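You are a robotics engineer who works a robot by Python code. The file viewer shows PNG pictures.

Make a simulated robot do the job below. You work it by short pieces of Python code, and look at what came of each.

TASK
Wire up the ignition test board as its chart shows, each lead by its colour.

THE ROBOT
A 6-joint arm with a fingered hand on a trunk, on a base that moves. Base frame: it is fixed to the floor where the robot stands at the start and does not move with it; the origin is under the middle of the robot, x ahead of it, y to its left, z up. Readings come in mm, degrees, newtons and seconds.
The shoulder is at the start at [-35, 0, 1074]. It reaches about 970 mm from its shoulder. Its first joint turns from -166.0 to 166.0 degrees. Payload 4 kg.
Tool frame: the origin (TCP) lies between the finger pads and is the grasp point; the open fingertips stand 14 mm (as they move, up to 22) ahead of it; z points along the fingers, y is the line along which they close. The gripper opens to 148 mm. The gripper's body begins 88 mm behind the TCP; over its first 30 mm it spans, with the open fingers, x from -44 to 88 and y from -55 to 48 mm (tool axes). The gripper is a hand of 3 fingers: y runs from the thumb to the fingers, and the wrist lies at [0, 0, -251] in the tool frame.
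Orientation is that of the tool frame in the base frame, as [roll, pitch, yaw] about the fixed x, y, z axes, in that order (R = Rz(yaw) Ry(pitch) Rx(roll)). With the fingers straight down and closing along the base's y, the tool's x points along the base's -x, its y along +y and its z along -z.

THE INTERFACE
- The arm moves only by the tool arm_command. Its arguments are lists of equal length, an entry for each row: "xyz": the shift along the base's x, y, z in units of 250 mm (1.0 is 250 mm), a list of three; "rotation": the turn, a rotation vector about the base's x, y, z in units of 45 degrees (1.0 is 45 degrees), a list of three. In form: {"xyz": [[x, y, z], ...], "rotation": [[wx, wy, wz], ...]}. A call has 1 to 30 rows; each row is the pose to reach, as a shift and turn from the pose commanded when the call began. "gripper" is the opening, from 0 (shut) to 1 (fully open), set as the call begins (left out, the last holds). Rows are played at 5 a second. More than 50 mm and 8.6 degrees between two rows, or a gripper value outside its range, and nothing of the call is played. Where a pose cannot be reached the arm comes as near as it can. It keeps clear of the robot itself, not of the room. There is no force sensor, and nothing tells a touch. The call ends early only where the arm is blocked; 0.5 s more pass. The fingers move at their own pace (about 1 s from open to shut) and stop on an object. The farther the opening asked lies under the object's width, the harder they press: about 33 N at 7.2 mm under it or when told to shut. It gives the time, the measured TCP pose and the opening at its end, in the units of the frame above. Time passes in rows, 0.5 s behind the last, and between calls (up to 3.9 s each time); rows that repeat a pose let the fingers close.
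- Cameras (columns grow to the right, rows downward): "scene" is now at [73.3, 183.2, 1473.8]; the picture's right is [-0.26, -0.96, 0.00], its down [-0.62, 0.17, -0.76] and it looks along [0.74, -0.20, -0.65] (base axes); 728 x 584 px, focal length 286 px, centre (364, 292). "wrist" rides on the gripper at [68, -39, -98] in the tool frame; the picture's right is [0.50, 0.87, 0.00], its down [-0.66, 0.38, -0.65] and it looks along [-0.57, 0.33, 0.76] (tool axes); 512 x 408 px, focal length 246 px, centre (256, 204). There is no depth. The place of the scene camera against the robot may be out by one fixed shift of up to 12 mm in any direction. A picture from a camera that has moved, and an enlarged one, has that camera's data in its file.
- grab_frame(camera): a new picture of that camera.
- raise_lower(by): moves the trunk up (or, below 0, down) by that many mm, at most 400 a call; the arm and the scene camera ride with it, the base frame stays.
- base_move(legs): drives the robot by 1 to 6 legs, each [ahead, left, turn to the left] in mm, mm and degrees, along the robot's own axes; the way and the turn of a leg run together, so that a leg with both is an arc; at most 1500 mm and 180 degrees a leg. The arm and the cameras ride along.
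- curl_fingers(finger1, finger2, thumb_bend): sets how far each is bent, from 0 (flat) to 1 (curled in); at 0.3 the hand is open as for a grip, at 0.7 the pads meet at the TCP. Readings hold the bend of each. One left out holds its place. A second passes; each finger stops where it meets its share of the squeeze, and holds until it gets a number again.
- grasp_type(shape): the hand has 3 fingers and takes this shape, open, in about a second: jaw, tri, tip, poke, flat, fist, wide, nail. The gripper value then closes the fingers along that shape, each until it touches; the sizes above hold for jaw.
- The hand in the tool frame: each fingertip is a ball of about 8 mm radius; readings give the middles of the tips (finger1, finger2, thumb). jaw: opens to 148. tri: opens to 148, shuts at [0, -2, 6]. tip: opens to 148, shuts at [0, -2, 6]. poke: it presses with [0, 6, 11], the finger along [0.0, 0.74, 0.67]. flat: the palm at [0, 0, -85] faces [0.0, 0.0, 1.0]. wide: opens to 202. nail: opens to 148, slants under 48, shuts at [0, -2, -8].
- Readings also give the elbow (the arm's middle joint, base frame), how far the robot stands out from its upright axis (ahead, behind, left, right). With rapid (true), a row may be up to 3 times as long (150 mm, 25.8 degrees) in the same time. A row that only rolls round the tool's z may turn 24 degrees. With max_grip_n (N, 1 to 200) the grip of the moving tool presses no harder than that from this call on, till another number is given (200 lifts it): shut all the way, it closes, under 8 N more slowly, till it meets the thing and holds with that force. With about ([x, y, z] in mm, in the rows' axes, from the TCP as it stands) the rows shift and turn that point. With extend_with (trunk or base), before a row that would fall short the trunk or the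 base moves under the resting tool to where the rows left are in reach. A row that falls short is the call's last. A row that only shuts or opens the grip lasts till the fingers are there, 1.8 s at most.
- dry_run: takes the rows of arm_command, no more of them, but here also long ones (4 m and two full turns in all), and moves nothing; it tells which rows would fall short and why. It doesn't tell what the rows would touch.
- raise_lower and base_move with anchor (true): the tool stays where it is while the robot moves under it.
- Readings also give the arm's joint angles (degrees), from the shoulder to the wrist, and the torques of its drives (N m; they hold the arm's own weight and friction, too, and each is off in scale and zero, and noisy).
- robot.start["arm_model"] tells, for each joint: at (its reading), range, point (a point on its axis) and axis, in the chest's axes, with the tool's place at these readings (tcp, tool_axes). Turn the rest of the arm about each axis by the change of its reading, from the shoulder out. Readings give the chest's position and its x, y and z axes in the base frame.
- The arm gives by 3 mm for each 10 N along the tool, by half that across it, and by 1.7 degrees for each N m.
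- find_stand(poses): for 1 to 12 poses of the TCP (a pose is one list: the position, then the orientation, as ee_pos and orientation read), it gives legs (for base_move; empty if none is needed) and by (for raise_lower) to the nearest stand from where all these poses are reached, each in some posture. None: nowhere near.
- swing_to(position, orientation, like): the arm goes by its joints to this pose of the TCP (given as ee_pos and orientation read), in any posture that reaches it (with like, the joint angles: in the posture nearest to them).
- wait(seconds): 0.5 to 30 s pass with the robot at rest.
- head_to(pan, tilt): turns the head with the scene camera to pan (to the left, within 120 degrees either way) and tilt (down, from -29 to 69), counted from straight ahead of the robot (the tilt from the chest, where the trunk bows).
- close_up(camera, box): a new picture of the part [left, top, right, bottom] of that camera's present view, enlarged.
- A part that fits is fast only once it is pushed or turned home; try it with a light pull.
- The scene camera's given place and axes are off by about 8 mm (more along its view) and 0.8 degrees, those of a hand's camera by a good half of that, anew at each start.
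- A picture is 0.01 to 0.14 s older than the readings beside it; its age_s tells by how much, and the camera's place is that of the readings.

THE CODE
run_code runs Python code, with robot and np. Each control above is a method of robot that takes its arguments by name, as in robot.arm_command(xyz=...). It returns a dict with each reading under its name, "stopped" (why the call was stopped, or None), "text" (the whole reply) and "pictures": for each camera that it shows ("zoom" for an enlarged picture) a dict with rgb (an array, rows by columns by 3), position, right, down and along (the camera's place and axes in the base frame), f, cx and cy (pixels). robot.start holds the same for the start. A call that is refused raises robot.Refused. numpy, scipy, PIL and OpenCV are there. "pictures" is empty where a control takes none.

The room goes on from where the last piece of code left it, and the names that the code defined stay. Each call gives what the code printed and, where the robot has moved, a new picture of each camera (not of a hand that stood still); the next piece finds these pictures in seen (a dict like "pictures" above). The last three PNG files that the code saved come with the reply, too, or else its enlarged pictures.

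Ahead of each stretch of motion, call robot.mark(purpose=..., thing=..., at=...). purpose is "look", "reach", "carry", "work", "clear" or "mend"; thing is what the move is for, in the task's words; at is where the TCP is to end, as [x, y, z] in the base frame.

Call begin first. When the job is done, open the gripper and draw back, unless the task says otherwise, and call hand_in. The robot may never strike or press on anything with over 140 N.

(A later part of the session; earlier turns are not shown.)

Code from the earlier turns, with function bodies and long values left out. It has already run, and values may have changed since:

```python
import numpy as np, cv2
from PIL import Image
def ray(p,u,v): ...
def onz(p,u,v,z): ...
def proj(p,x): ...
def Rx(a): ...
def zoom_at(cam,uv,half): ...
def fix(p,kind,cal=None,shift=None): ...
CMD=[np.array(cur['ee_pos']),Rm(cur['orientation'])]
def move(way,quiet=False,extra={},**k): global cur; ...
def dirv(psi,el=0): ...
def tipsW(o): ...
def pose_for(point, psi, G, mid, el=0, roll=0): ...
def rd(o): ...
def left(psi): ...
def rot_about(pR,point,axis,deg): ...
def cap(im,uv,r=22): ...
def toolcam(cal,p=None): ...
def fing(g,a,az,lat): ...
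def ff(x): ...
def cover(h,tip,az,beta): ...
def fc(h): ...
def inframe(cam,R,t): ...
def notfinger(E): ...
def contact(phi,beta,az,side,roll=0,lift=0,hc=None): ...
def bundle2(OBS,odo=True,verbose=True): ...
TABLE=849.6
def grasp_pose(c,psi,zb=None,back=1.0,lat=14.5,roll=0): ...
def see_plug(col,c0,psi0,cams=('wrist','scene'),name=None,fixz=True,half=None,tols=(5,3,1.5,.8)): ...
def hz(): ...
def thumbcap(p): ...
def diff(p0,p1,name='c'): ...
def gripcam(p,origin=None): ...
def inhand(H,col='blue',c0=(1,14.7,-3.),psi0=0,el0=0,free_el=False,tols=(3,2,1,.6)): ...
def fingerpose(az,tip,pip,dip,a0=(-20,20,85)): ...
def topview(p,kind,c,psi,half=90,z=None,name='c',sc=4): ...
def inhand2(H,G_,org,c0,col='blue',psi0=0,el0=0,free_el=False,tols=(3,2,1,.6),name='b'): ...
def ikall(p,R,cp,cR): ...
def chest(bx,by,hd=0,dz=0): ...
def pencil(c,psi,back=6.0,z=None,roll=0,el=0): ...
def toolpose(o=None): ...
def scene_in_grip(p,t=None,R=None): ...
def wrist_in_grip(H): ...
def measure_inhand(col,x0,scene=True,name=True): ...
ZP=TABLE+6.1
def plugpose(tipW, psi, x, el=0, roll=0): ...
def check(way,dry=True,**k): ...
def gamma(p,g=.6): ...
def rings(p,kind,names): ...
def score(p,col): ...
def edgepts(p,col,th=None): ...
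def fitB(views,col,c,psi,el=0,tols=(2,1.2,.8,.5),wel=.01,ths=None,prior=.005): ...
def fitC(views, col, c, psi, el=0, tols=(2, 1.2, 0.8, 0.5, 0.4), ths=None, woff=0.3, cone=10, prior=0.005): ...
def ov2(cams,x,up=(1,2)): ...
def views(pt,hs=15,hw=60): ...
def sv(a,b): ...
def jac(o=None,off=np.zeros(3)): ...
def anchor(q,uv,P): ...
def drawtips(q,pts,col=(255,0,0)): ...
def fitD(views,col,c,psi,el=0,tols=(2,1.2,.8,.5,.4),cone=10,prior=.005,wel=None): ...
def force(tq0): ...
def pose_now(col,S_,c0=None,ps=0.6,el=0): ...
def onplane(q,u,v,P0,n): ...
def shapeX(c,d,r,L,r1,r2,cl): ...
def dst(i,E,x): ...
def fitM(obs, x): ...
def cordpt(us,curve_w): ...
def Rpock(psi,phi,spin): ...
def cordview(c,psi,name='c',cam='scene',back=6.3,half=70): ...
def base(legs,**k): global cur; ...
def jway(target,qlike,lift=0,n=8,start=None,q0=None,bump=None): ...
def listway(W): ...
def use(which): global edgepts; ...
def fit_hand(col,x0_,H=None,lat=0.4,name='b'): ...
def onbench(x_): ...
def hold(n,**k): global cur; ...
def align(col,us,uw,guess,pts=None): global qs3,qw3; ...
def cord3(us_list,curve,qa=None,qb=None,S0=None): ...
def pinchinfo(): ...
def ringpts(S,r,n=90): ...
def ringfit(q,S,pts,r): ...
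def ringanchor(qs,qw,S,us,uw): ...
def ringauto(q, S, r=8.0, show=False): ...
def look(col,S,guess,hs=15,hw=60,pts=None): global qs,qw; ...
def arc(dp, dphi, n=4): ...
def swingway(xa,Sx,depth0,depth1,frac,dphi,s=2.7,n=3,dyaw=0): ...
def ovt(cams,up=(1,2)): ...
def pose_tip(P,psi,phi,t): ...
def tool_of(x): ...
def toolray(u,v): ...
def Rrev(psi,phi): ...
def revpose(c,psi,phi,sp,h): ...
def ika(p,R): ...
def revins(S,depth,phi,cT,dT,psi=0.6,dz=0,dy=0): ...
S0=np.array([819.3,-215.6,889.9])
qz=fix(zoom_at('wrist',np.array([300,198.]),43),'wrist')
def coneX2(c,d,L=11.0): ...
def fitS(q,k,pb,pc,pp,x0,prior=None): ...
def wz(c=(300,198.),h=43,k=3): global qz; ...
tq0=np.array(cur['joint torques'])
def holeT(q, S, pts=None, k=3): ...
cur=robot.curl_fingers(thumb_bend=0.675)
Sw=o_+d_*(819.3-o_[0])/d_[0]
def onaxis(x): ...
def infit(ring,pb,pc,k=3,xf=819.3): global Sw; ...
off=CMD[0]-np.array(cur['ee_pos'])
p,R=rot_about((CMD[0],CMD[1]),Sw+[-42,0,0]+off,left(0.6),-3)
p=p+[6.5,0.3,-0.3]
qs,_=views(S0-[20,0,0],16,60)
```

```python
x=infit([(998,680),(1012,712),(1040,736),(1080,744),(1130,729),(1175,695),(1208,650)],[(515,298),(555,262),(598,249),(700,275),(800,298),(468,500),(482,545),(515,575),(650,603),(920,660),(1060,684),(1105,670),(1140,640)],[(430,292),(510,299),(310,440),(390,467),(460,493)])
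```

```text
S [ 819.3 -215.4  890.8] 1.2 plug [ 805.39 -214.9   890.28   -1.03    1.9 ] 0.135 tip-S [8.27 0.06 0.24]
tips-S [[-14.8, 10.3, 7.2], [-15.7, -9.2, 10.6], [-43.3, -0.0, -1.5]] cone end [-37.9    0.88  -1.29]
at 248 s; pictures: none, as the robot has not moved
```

```python
p=CMD[0]+[2.5,0,0.3]
o=move([(p,CMD[1]),(p,CMD[1])],step=1.3,extra={'max_grip_n':28})
print(force(tq0));wz((290,196),52)
```

```text
t 248.6 pos [790.1, -216.9, 900.2] err [-5.21 -1.16  0.  ] aerr [0.01 0.24 0.02] 
 q [20.3, 47.6, 0.0, 57.4, 10.0, 51.6, -18.6] tips [[13.0, 12.5, 6.0], [-6.4, 14.7, 2.8], [0.0, -15.1, 4.5]] [0.65, 0.68, 0.67] base [134.7, 10.1, 0.4] chest [65.9, 7.3, 1077.7]
[12.7 -0.   0.8]
at 249 s; pictures: scene, wrist, b.png
```

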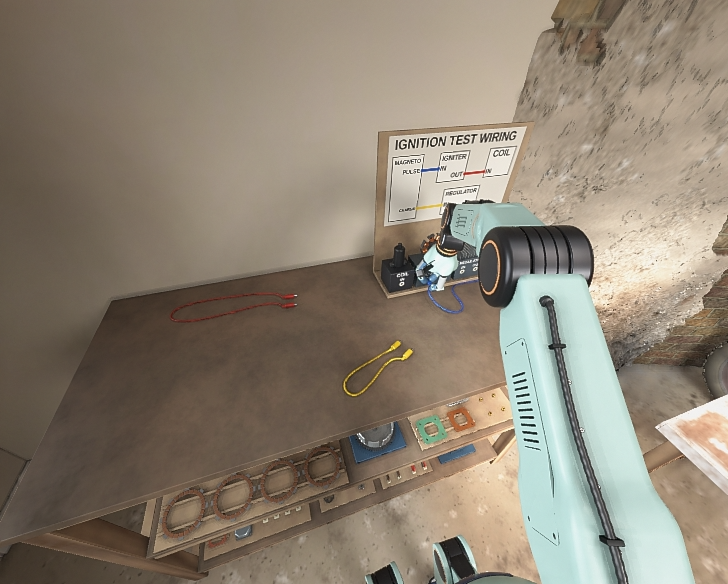

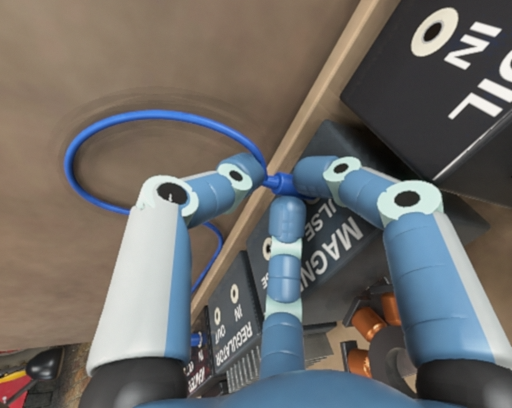

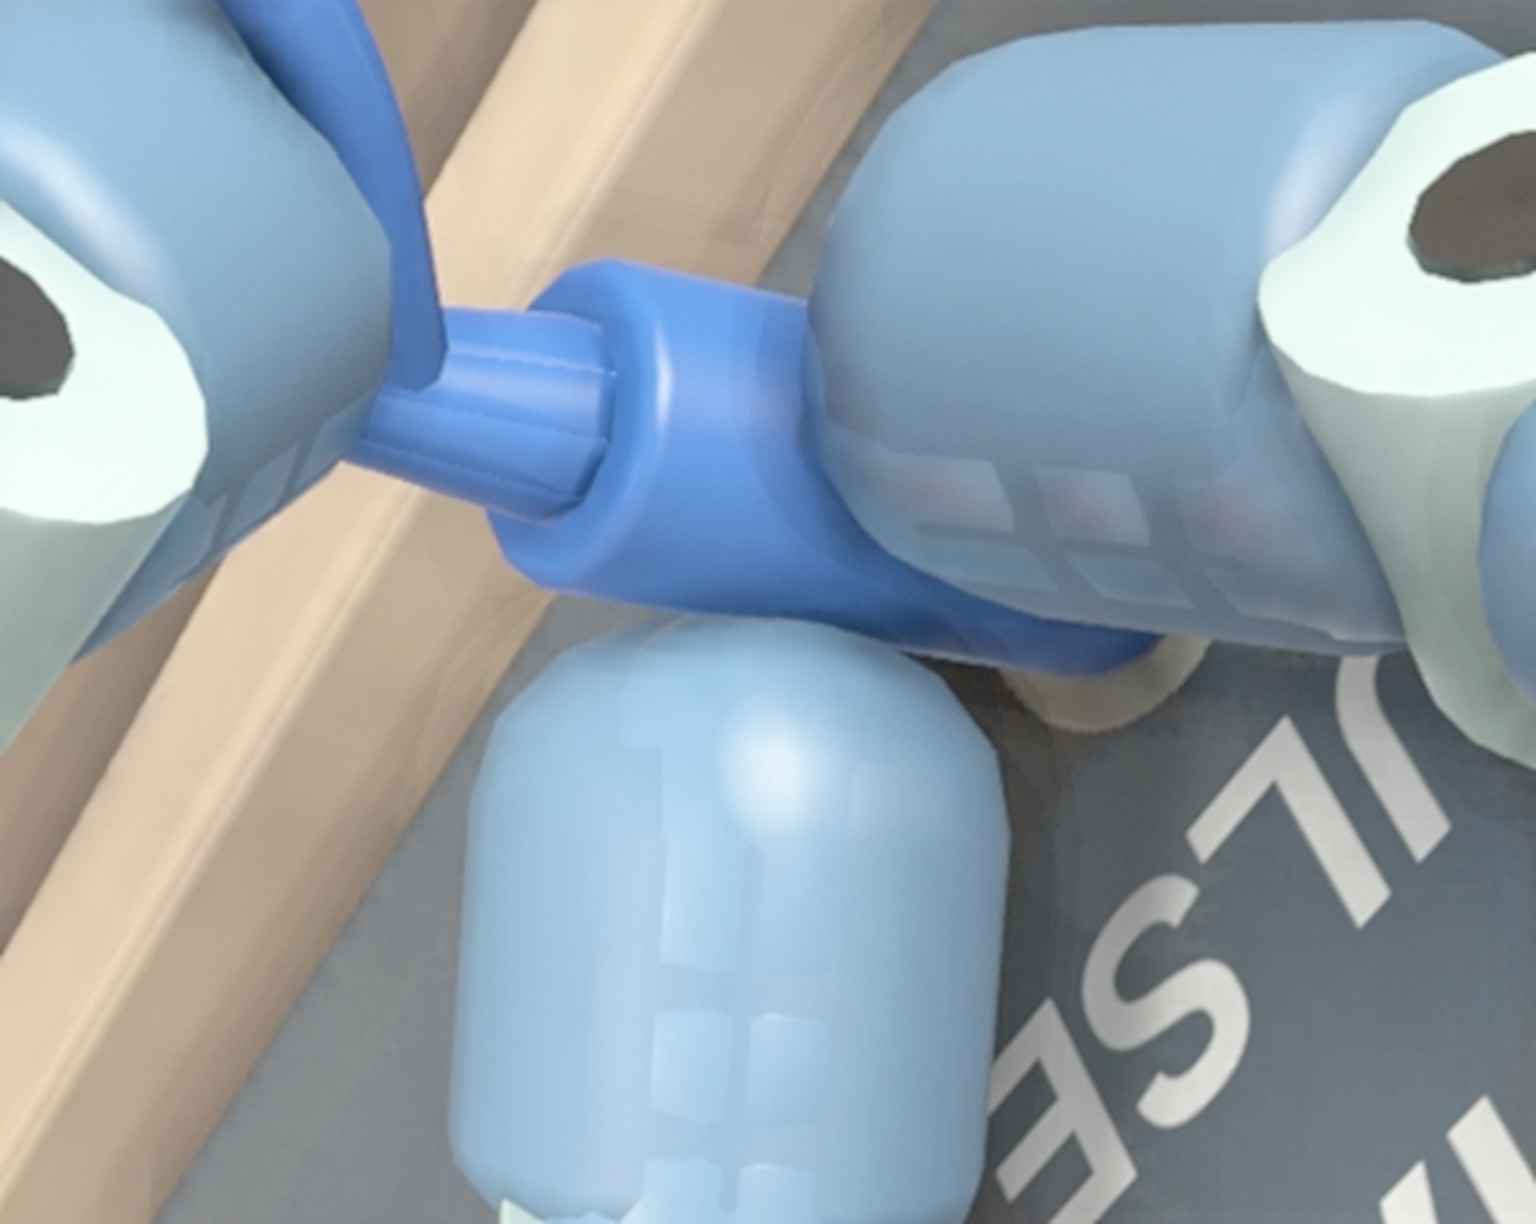

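```python
x=infit([(1005,675),(1025,705),(1055,727),(1090,732),(1135,718),(1180,680),(1207,645)],[(528,310),(568,272),(613,259),(700,278),(805,299),(487,512),(500,556),(535,586),(650,606),(920,652),(1075,676),(1120,664),(1158,638)],[(447,307),(522,311),(345,461),(410,484),(480,508)])
```

```text
S [ 819.3 -215.6  891.4] 0.7 plug [ 806.16 -215.5   891.4    -0.05   -0.38] 0.107 tip-S [ 9.06  0.11 -0.11]
tips-S [[-14.3, 10.3, 6.6], [-15.0, -9.2, 9.9], [-42.5, 0.2, 0.5]] cone end [-37.14   0.15   0.19]
at 249 s; pictures: none, as the robot has not moved
```

```python
fs_=fix(robot.grab_frame(camera='scene')['pictures']['scene'],'scene')
z=fix(zoom_at('scene',proj(fs_,np.array([575,10,856.])),48),'scene');Image.fromarray(gamma(z)).save('a.png')
```

```text
at 249 s; pictures: a.png
```

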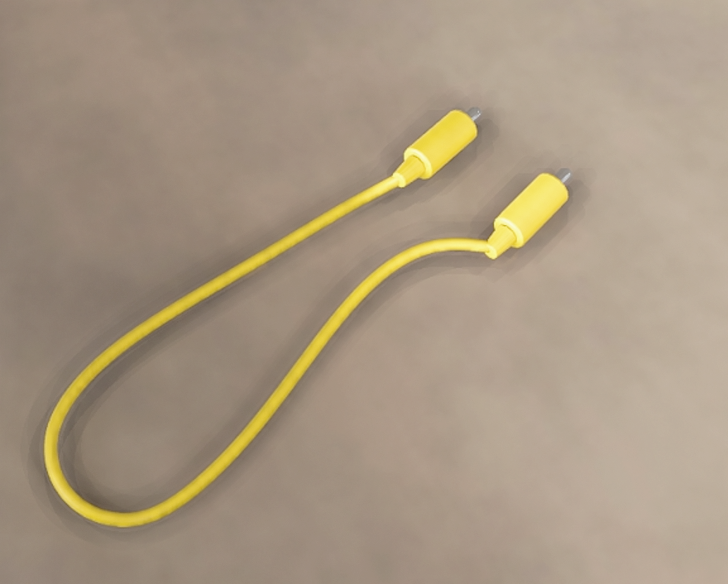

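```python
use('old')
for nm,c0,ps in [('yA',[624.4,-36.2,ZP],-63.5),('yB',[589.8,-55.5,ZP],-61)]:
    out=see_plug('yellow',np.array(c0),ps,cams=('scene',));globals()[nm+'_']=out[0]
use('new')
p=CMD[0]+[-5.5,0,0]
robot.mark(purpose='clear',thing='blue plug in MAGNETO PULSE',at=[770.,-215.,940.])
o=move([(p,CMD[1])],step=6,extra={'max_grip_n':14})
cur=robot.curl_fingers(finger1=0.635,finger2=0.635,thumb_bend=0.1);rd(cur);print(force(tq0))
wz((290,196),75,2)
```

```text
scene [624.25 -36.64 855.7  -62.     0.  ] 0.26 [132]
scene [589.65 -55.96 855.7  -59.89   0.  ] 0.3 [133]
t 249.2 pos [789.0, -217.2, 900.9] err [-0.81 -1.46  0.7 ] aerr [-0.04 -0.25 -0.08] 
 q [20.4, 46.9, 0.0, 58.9, 10.3, 50.5, -18.9] tips [[14.5, 12.5, 6.0], [-6.4, 14.7, 2.8], [0.7, -14.8, 6.4]] [0.64, 0.68, 0.68] base [135.0, 10.1, 0.4] chest [68.6, 6.8, 1079.1]
250.5 [0.64, 0.63, 0.52] [[13.3, 14.5, 7.4], [-15.5, 17.7, 3.0], [-0.2, -60.7, 9.9]]
[ 4.3 -2.4 -2.3]
at 251 s; pictures: scene, wrist, a.png, b.png
```

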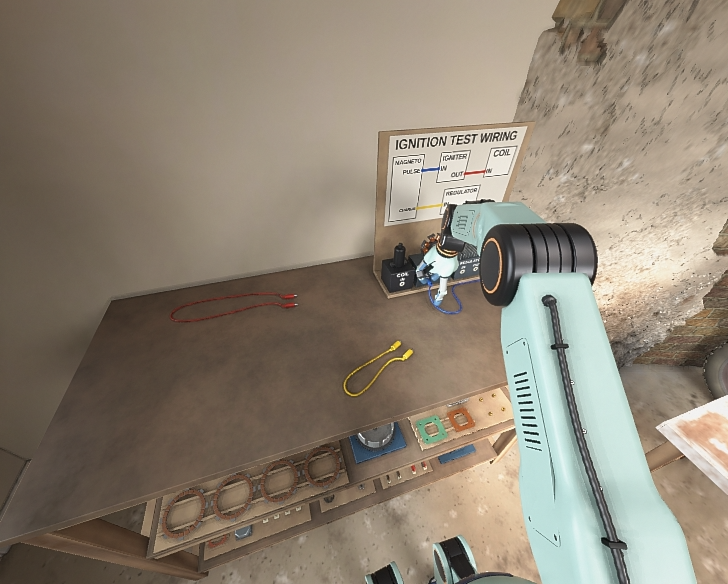

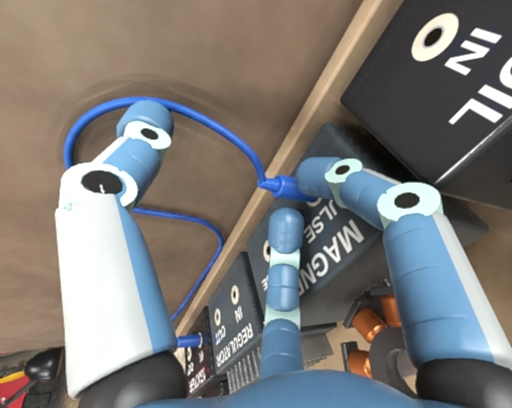

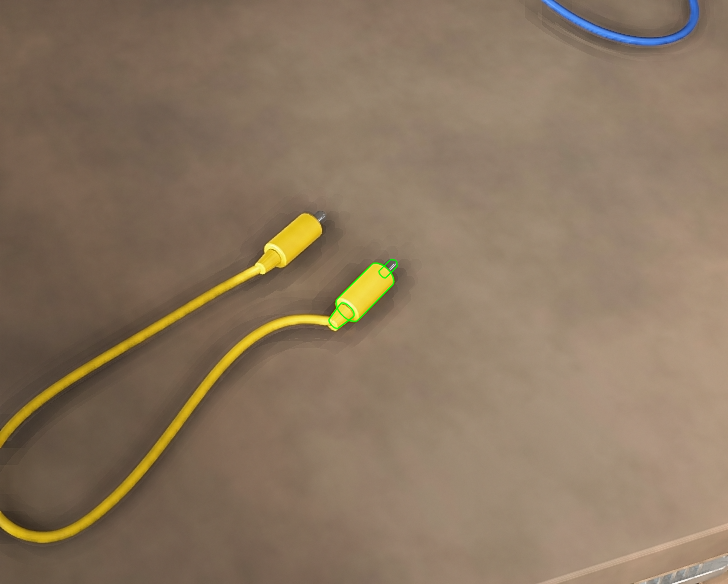

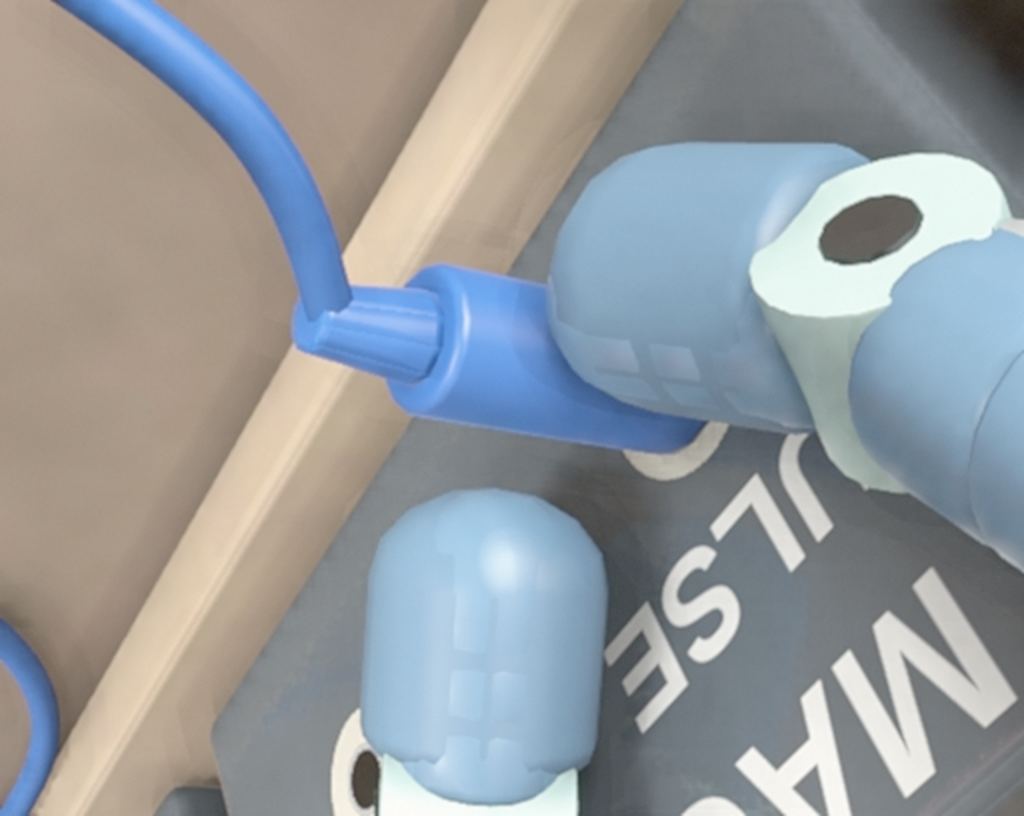

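```python
cy=yA_[:3].copy();psy=yA_[3]
pg,Rg=revpose(cy,psy,3,-5.5,8.5)
w1=[(CMD[0]+[-10,0,10],CMD[1]),(CMD[0]+[-30,8,42],Rrev(-12,10))]
o=move(w1,step=18,astep=6)
w2=[(np.array([690,-110,935.]),Rrev(-42,5)),(pg+[0,0,24],Rg)]
check(w2,step=35,astep=7,dry=False)
robot.mark(purpose='reach',thing='first yellow plug',at=list(map(float,pg)))
o=move(w2,step=35,astep=7,extra={'gripper':0.15})
qs,qw=views(cy+[0,0,5],26,75);sv(qs,qw)
```

```text
t 251.9 pos [759.8, -209.1, 942.3] err [-0.01 -1.36  0.1 ] aerr [-0.06 -0.29  0.  ] 
 q [19.6, 42.3, 0.0, 59.7, 5.2, 58.8, -9.1] tips [[18.4, 11.6, 6.4], [-17.4, 11.1, 6.1], [0.1, -107.9, -9.7]] [0.63, 0.63, 0.14] base [134.9, 10.2, 0.4] chest [67.9, 7.2, 1079.7]
q min [ 3. 25. 62. -3. 43. -4.  0.] max [ 19.  41. 101.   4.  58.  62.   0.] end [  3.  25. 101.  -3.  43.  62.   0.] maxstep 9.761451353479604
t 254.2 pos [617.8, -26.9, 886.2] err [-0.11 -2.18 -1.49] aerr [-0.08 -0.27 -0.2 ] 
 q [2.7, 25.3, 0.0, 101.0, -3.3, 42.2, 62.2] tips [[14.7, 9.1, 6.3], [-15.5, 8.6, 6.1], [0.3, -18.8, 5.6]] [0.65, 0.65, 0.64] base [134.8, 10.1, 0.4] chest [67.7, 7.3, 1079.7]
at 254 s; pictures: scene, wrist, a.png, b.png
```

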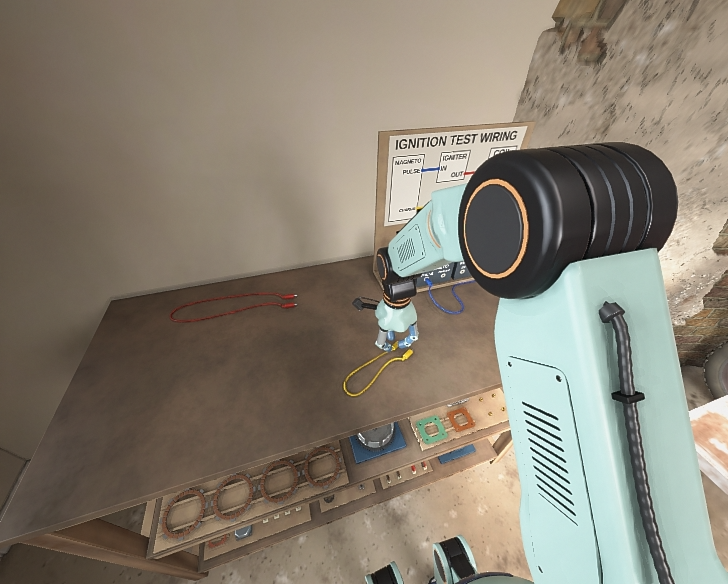

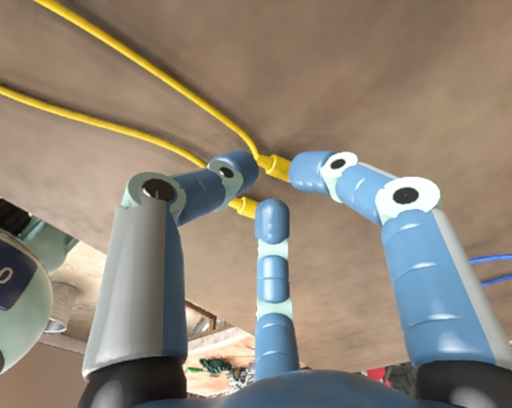

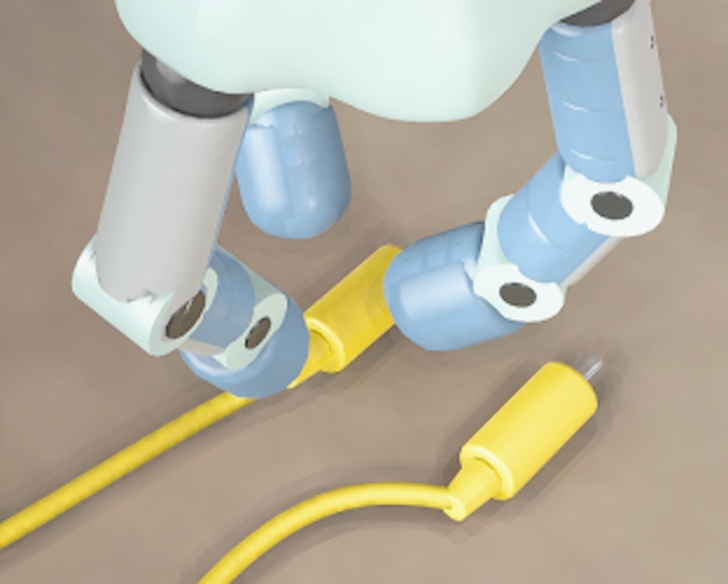

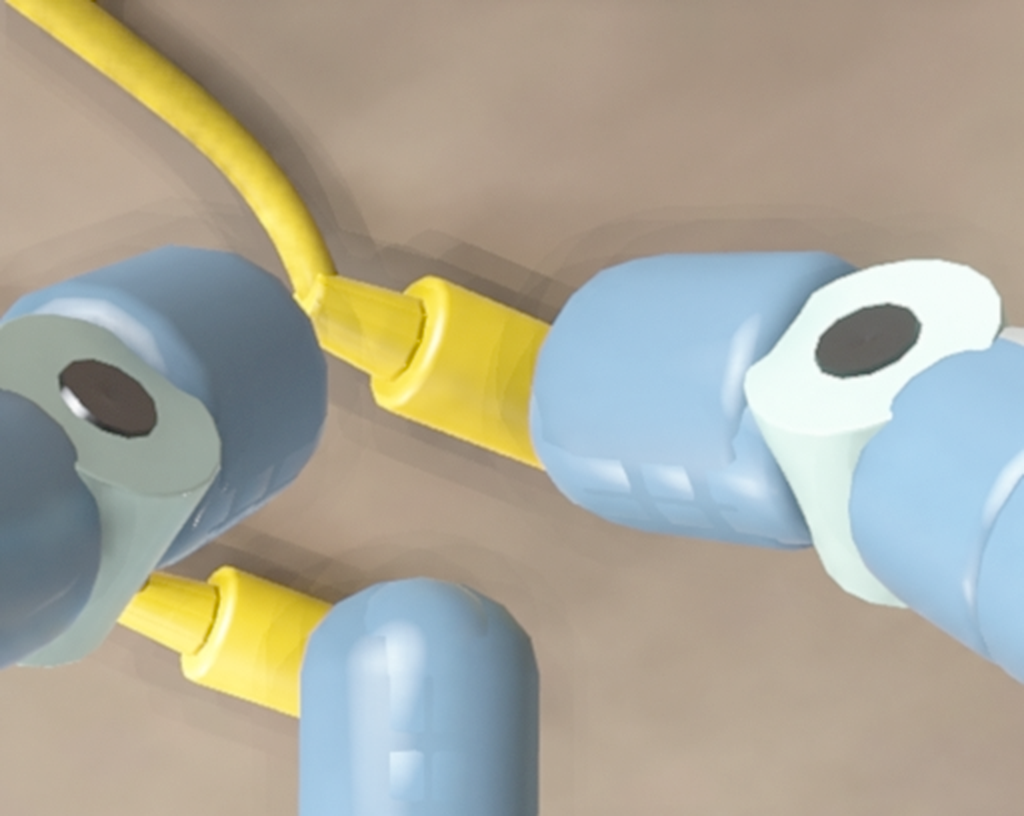

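```python
use('old')
r=fitD([qw,qs],'yellow',cy,psy,0,tols=(3,2,1.5,1,.6,.5),cone=11);print(r);xb=r[0];tool_of(xb);ov2([qs,qw],xb)
def cordpts(q,uvs,x,k=2,z=None):
    for uv in uvs:
        P=onz(q,uv[0]/k,uv[1]/k,z or TABLE+2.3);v=P-x[:3];print(uv,'along',round(v@dirv(x[3]),1),'left',round(v@left(x[3]),1))
for zz in (2.3,5): cordpts(qw,[(312,275),(280,215),(215,130),(130,65),(50,0)],xb,z=TABLE+zz);print();cordpts(qs,[(240,403),(180,435),(100,482),(0,533)],xb,k=1,z=TABLE+zz);print('--')
```

```text
(array([624.96, -38.33, 856.14, -59.84,  -3.47]), 0.14, [242, 175])
plug in tool [ 0.9  11.75 30.76] [0.04 0.99 0.12] tip above bench 5.156881485480994
(312, 275) along -21.5 left -0.3
(280, 215) along -26.8 left 3.7
(215, 130) along -35.4 left 8.3
(130, 65) along -44.1 left 10.3
(50, 0) along -51.9 left 12.3

(240, 403) along -31.9 left 4.8
(180, 435) along -45.1 left 8.3
(100, 482) along -63.0 left 12.2
(0, 533) along -83.7 left 18.2
--
(312, 275) along -22.4 left 1.1
(280, 215) along -27.6 left 5.0
(215, 130) along -36.0 left 9.5
(130, 65) along -44.5 left 11.4
(50, 0) along -52.2 left 13.4

(240, 403) along -33.6 left 3.6
(180, 435) along -46.7 left 7.1
(100, 482) along -64.6 left 11.1
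(0, 533) along -85.2 left 17.0
--
at 254 s; pictures: a.png, b.png
```

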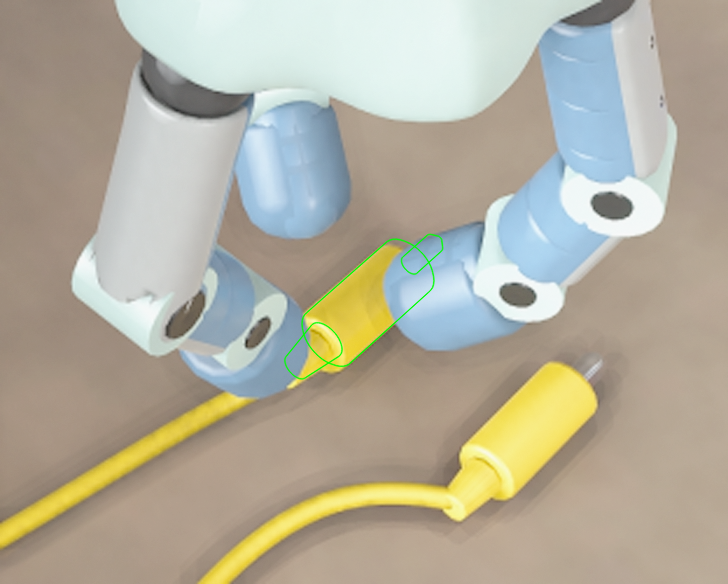

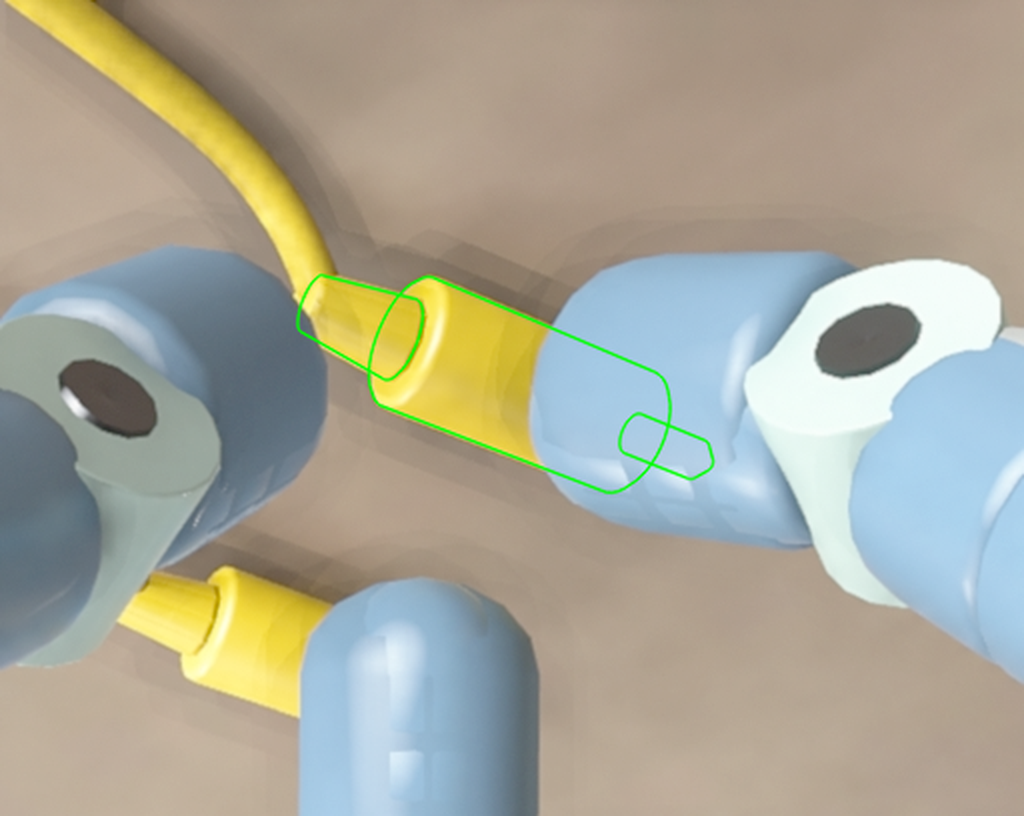

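```python
cy=xb[:3].copy();psy=xb[3]
cur=robot.curl_fingers(finger1=0.638,finger2=0.638,thumb_bend=0.61);rd(cur)
off=CMD[0]-np.array(cur['ee_pos']);off[2]=0
pg,Rg=revpose(cy,psy+1.0,0,-5.0,8.3);pg=pg+off*0.85
tq0=np.array(cur['joint torques'])
o=move([(pg+[0,0,12],Rg),(pg,Rg)],step=7,astep=3)
print(force(tq0),tipsW(cur)[:,2]-TABLE)
qs,qw=views(cy+[0,0,3]-5*dirv(psy),22,60)
r=fitD([qw,qs],'yellow',cy,psy,-3,tols=(3,2,1.5,1,.6,.5),cone=11);print(r);xb=r[0];tool_of(xb);ov2([qs,qw],xb)
```

```text
255.1 [0.63, 0.63, 0.61] [[18.1, 11.7, 6.3], [-17.7, 9.8, 5.4], [-0.1, -25.2, 5.9]]
t 256.3 pos [619.7, -26.9, 864.0] err [ 1.39 -1.64  0.1 ] aerr [-0.31 -0.07 -0.06] 
 q [4.0, 28.3, 0.0, 99.8, 0.6, 42.1, 54.9] tips [[18.9, 9.8, 6.1], [-17.7, 9.8, 5.4], [-0.1, -25.2, 5.9]] [0.63, 0.63, 0.61] base [134.9, 10.1, 0.4] chest [67.7, 7.2, 1079.7]
[-0.2  0.3 -4.4] [8.32 9.08 8.37]
(array([624.88, -37.93, 856.41, -59.41,  -2.88]), 0.15, [581, 249])
plug in tool [-1.24 12.08  7.66] [-0.01  1.    0.06] tip above bench 5.653745133385655
at 257 s; pictures: scene, wrist, a.png, b.png
```

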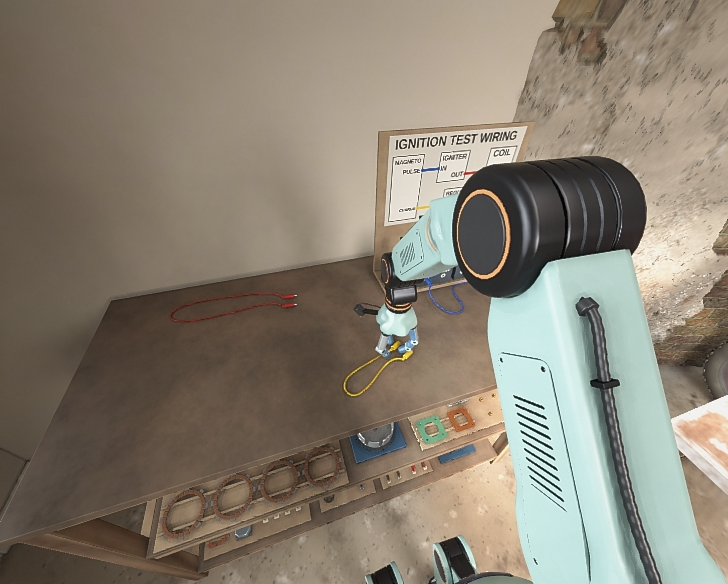

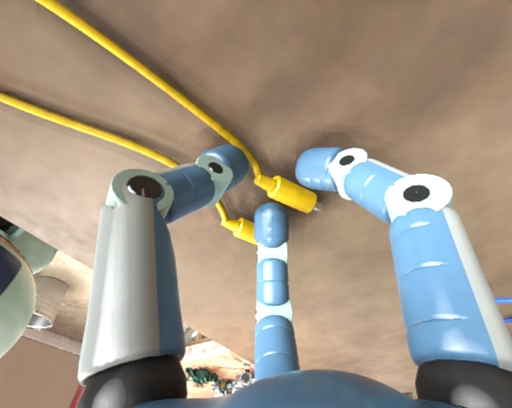

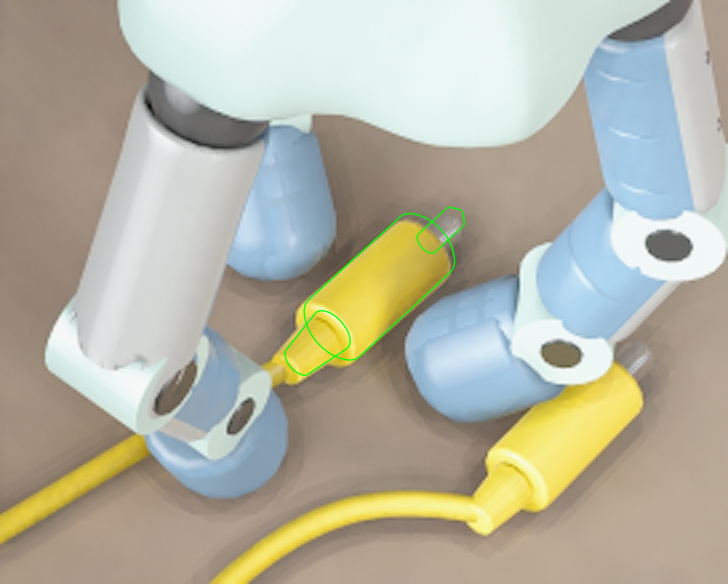

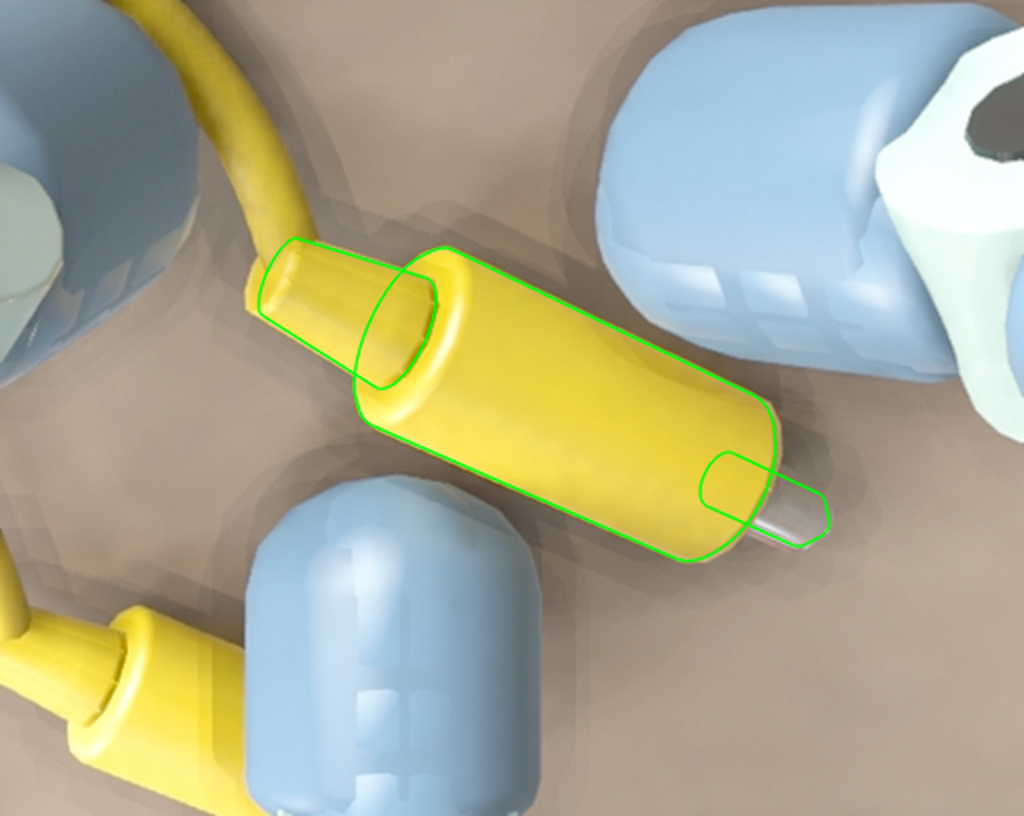

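```python
cur=robot.curl_fingers(finger1=0.678,finger2=0.678);rd(cur);print(force(tq0),cur['ee_pos'])
cT,dT=tool_of(xb)
def held(col,cT,dT,hs=22,hw=60,tols=(4,3,2,1.5,1,.6,.5)):
    global qs,qw
    t,Rt=toolpose();c_=t+Rt@cT;d=Rt@dT
    qs,qw=views(c_-3*d,hs,hw)
    r=fitD([qw,qs],col,c_,np.degrees(np.arctan2(d[1],d[0])),np.degrees(np.arcsin(d[2])),tols=tols,cone=11);print(r);ov2([qs,qw],r[0]);return (r[0],)+tool_of(r[0])
p=CMD[0]+[4,-6,30]
robot.mark(purpose='carry',thing='first yellow plug to MAGNETO CHARGE',at=[775.,-275.,899.])
o=move([(CMD[0]+[0,0,10],CMD[1]),(p,CMD[1])],step=10)
xb,cT,dT=held('yellow',cT,dT)
```

```text
257.9 [0.67, 0.66, 0.62] [[12.0, 6.9, 4.6], [-13.5, 7.4, 7.1], [-0.1, -25.2, 5.9]]
[ 1.1  3.  -6.9] [617.5, -28.3, 865.3]
plug in tool [ 1.4  11.98  8.99] [-0.01  1.    0.06] tip above bench 5.653745133385655
t 259.4 pos [621.4, -33.2, 893.3] err [-0.91 -1.94 -0.6 ] aerr [-0.26 -0.15 -0.16] 
 q [4.7, 26.0, 0.0, 98.2, 0.8, 46.0, 54.1] tips [[12.2, 7.2, 6.0], [-10.9, 5.9, 7.4], [-0.1, -25.2, 5.9]] [0.67, 0.67, 0.62] base [134.8, 10.1, 0.4] chest [67.9, 7.3, 1079.8]
(array([624.91, -39.56, 886.8 , -59.26,  21.69]), 0.23, [111, 61])
plug in tool [-0.27  7.22  6.54] [-0.    0.93 -0.36] tip above bench 45.66576609289427
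at 259 s; pictures: scene, wrist, a.png, b.png
```

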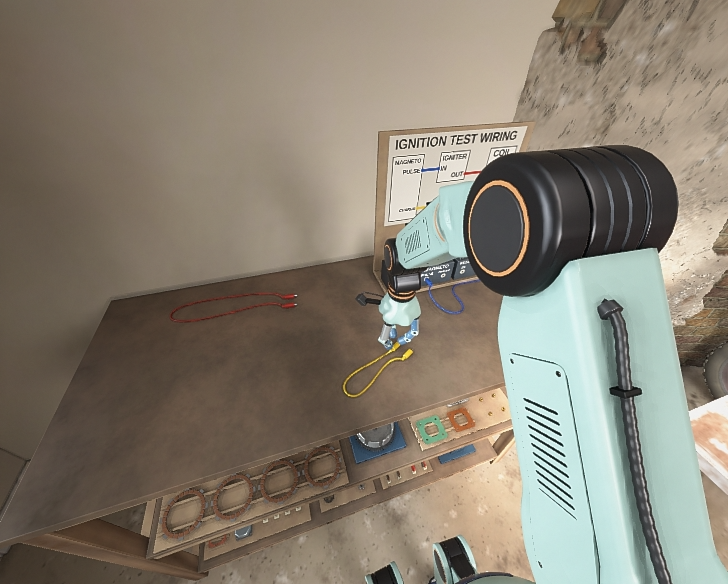

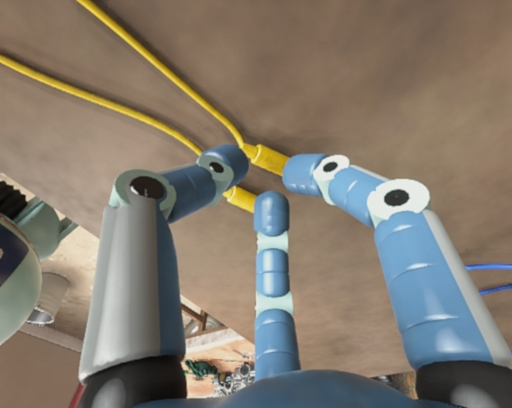

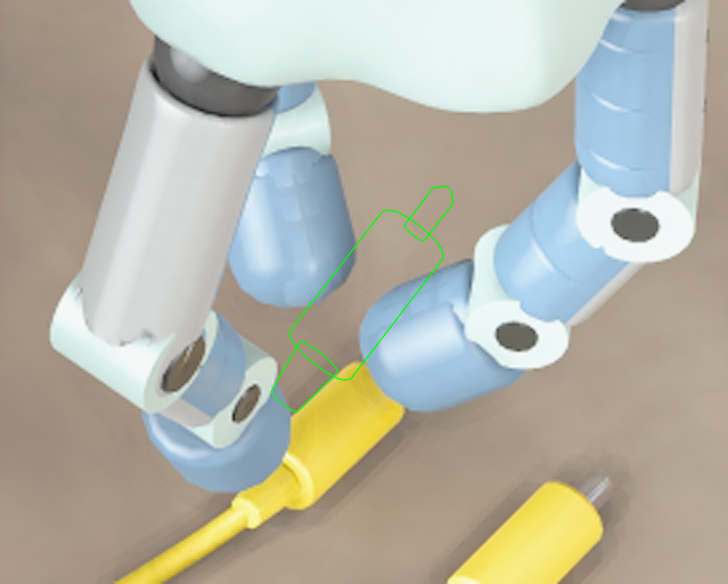

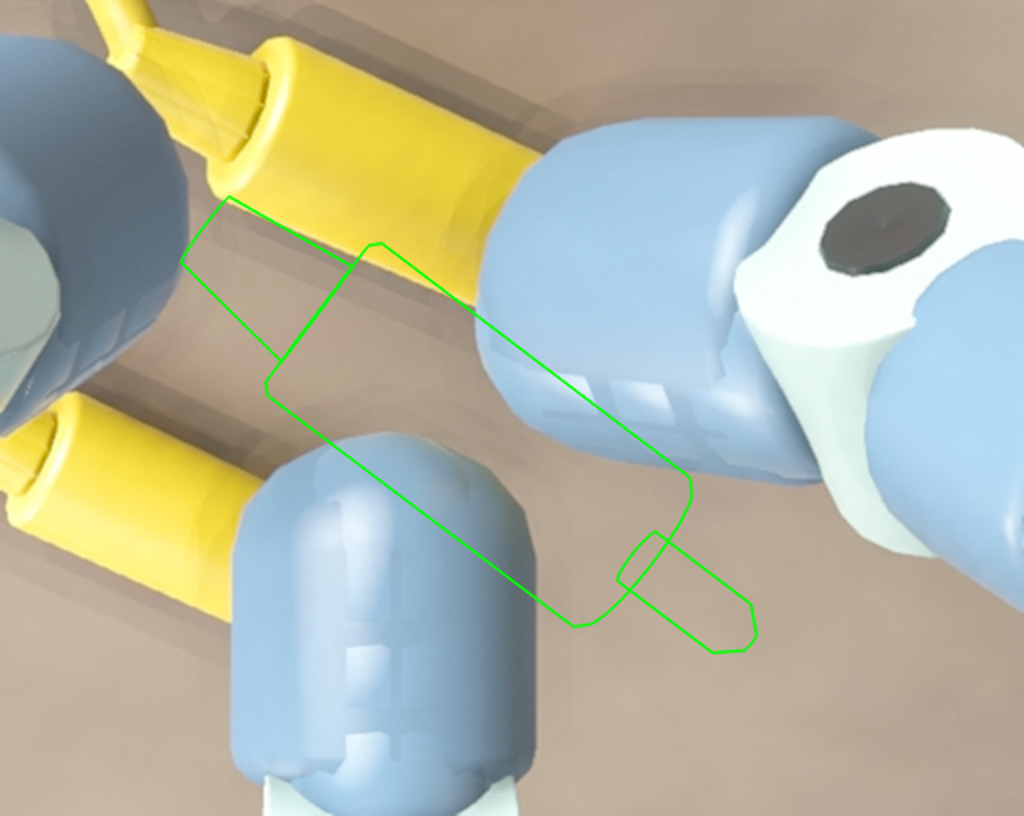

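```python
qs,qw=views(cy+[0,0,8]-3*dirv(psy),24,70)
r=fitD([qw,qs],'yellow',cy,psy,-3,tols=(4,3,2,1.5,1,.6,.5),cone=11);print(r);xb=r[0];tool_of(xb);ov2([qs,qw],xb)
```

```text
(array([622.92, -37.62, 857.46, -57.31,  -3.95]), 0.19, [312, 204])
plug in tool [-0.98  4.38 35.86] [0.03 1.   0.07] tip above bench 6.280670918864644
at 259 s; pictures: a.png, b.png
```

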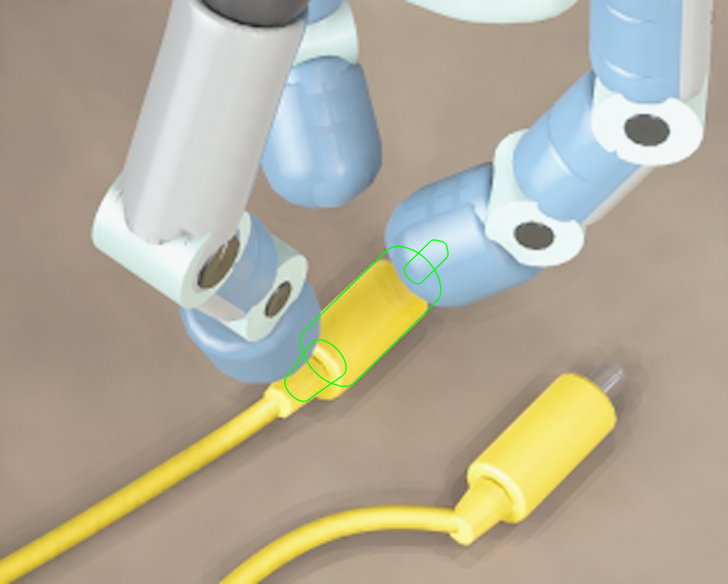

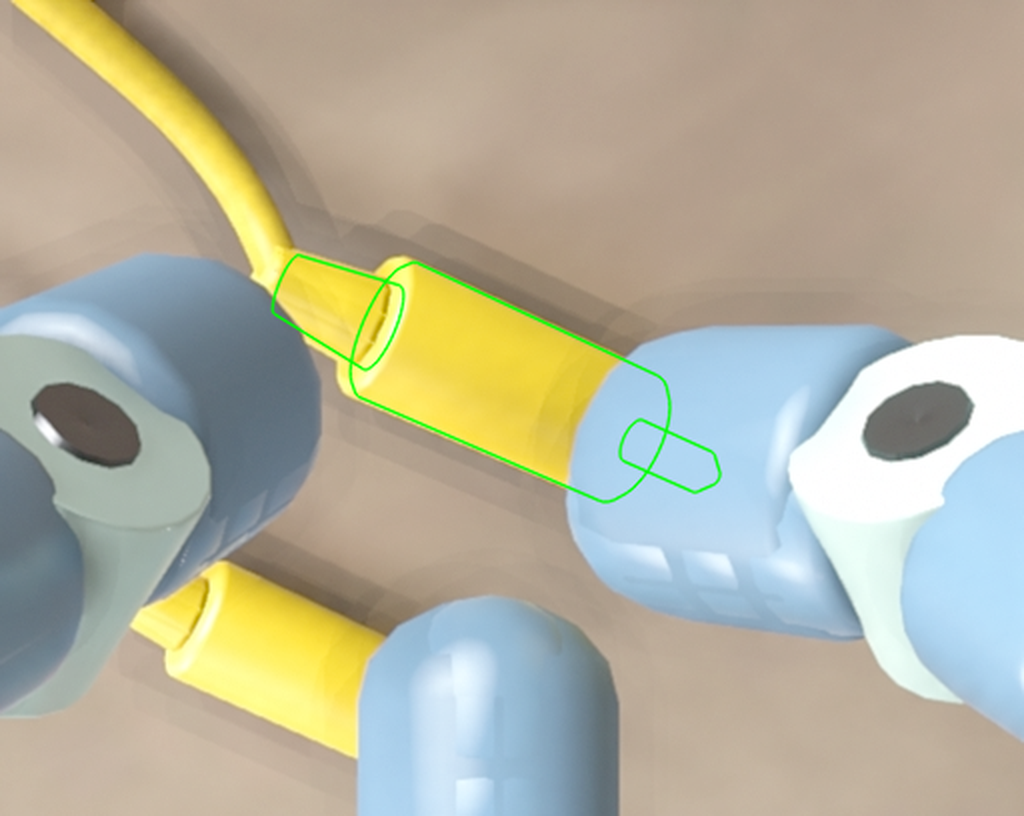

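```python
r=fitD([qw,qs],'yellow',xb[:3]-1.8*dirv(xb[3])-[0,0,1],xb[3],-3,tols=(1.5,1,.6,.5),cone=11);print(r);xb=r[0];cy=xb[:3].copy();psy=xb[3]
robot.mark(purpose='mend',thing='first yellow plug: grip it again',at=[618.,-27.,865.])
cur=robot.curl_fingers(finger1=0.64,finger2=0.64);rd(cur)
pg,Rg=revpose(cy,psy,0,-5.0,9.6);pg=pg-np.array([0.3,-1.8,-0.8])
o=move([(pg+[0,0,12],Rg),(pg+[0,0,3],Rg)],step=8,astep=3);tq0=np.array(cur['joint torques'])
qs,qw=views(cy+[0,0,3]-5*dirv(psy),22,60)
r=fitD([qw,qs],'yellow',cy,psy,-3,tols=(3,2,1.5,1,.6,.5),cone=11);print(r);xb=r[0];tool_of(xb);ov2([qs,qw],xb)
```

```text
(array([622.11, -36.35, 857.59, -57.37,  -4.59]), 0.17, [336, 231])
260.3 [0.64, 0.64, 0.62] [[16.8, 10.8, 6.3], [-16.3, 9.0, 5.7], [-0.1, -25.2, 5.9]]
t 261.8 pos [614.6, -26.3, 868.0] err [-0.36 -2.44 -1.  ] aerr [-0.31 -0.08  0.07] 
 q [3.8, 27.5, 0.0, 100.7, 0.5, 42.0, 53.4] tips [[16.8, 10.8, 6.3], [-16.3, 9.0, 5.7], [-0.1, -25.2, 5.9]] [0.64, 0.64, 0.62] base [134.8, 10.1, 0.4] chest [68.0, 7.3, 1079.8]
(array([621.53, -34.49, 856.87, -57.68,  -5.64]), 0.19, [395, 374])
plug in tool [ 1.42 10.58 11.19] [-0.01  0.99  0.1 ] tip above bench 5.01583829832316
at 262 s; pictures: scene, wrist, a.png, b.png
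```

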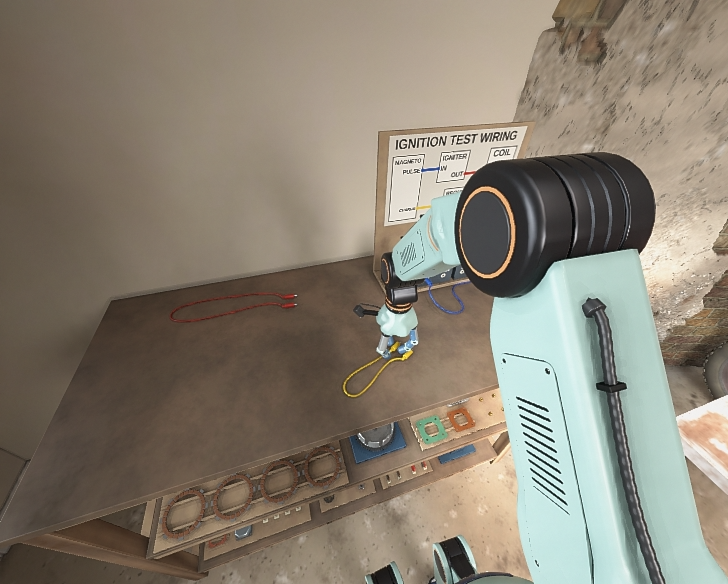

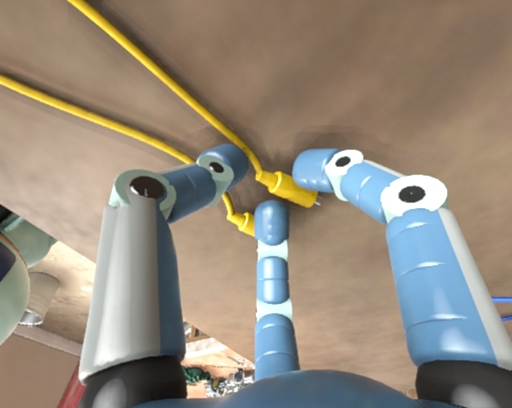

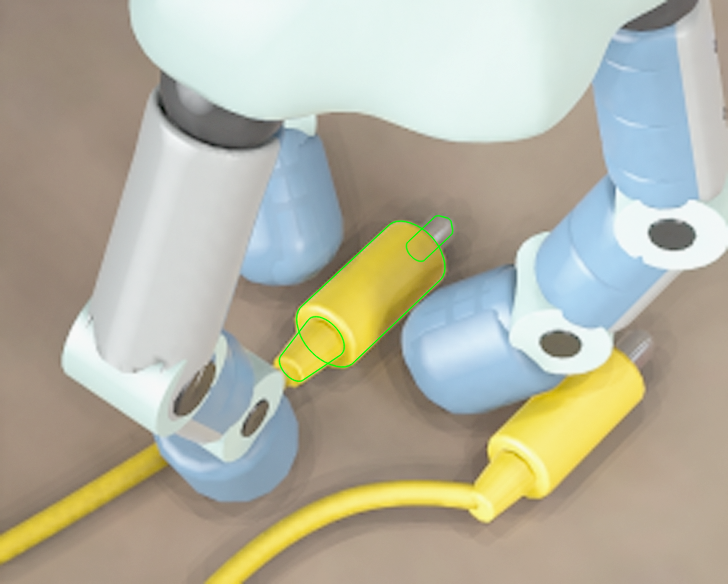

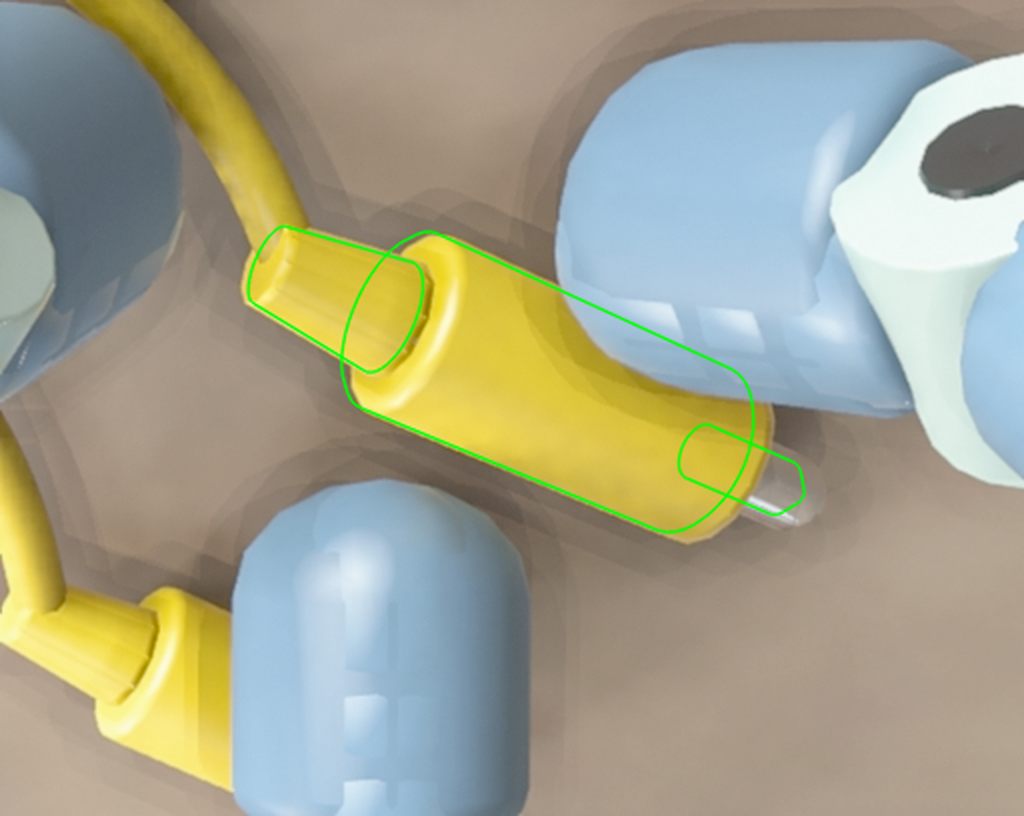

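```python
p=CMD[0]+CMD[1]@np.array([0.8,-0.6,2.7])
o=move([(p,CMD[1])],step=1.4);print(force(tq0))
cur=robot.curl_fingers(finger1=0.678,finger2=0.678);rd(cur);print(force(tq0),cur['ee_pos'])
qs,qw=views(cy+[0,0,3]-5*dirv(psy),22,60)
r=fitD([qw],'yellow',xb[:3]+1.1*dirv(psy),psy,-3,tols=(3,2,1.5,1,.6,.5),cone=11,prior=.3);print(r);xb=r[0];cT,dT=tool_of(xb);ov2([qs,qw],xb)
```

```text
t 262.7 pos [614.5, -23.2, 866.4] err [-0.81 -0.28  0.1 ] aerr [-0.34 -0.22  0.07] 
 q [3.7, 27.7, 0.0, 100.7, 0.5, 41.8, 53.5] tips [[16.8, 10.8, 6.3], [-16.3, 9.0, 5.7], [-0.1, -25.2, 5.9]] [0.64, 0.64, 0.62] base [134.8, 10.1, 0.4] chest [68.0, 7.3, 1079.8]
[-0.2 -0.3  1. ]
264.0 [0.67, 0.67, 0.62] [[11.0, 4.3, 5.9], [-12.2, 6.4, 5.3], [-0.1, -25.2, 5.9]]
[-0.3  0.2 -0.3] [614.4, -23.3, 866.5]
(array([622.52, -33.07, 857.64, -54.49,  -2.46]), 0.11, [419])
plug in tool [ 1.56 12.54  8.95] [0.05 1.   0.05] tip above bench 7.051602197351372
at 264 s; pictures: scene, wrist, a.png, b.png
```

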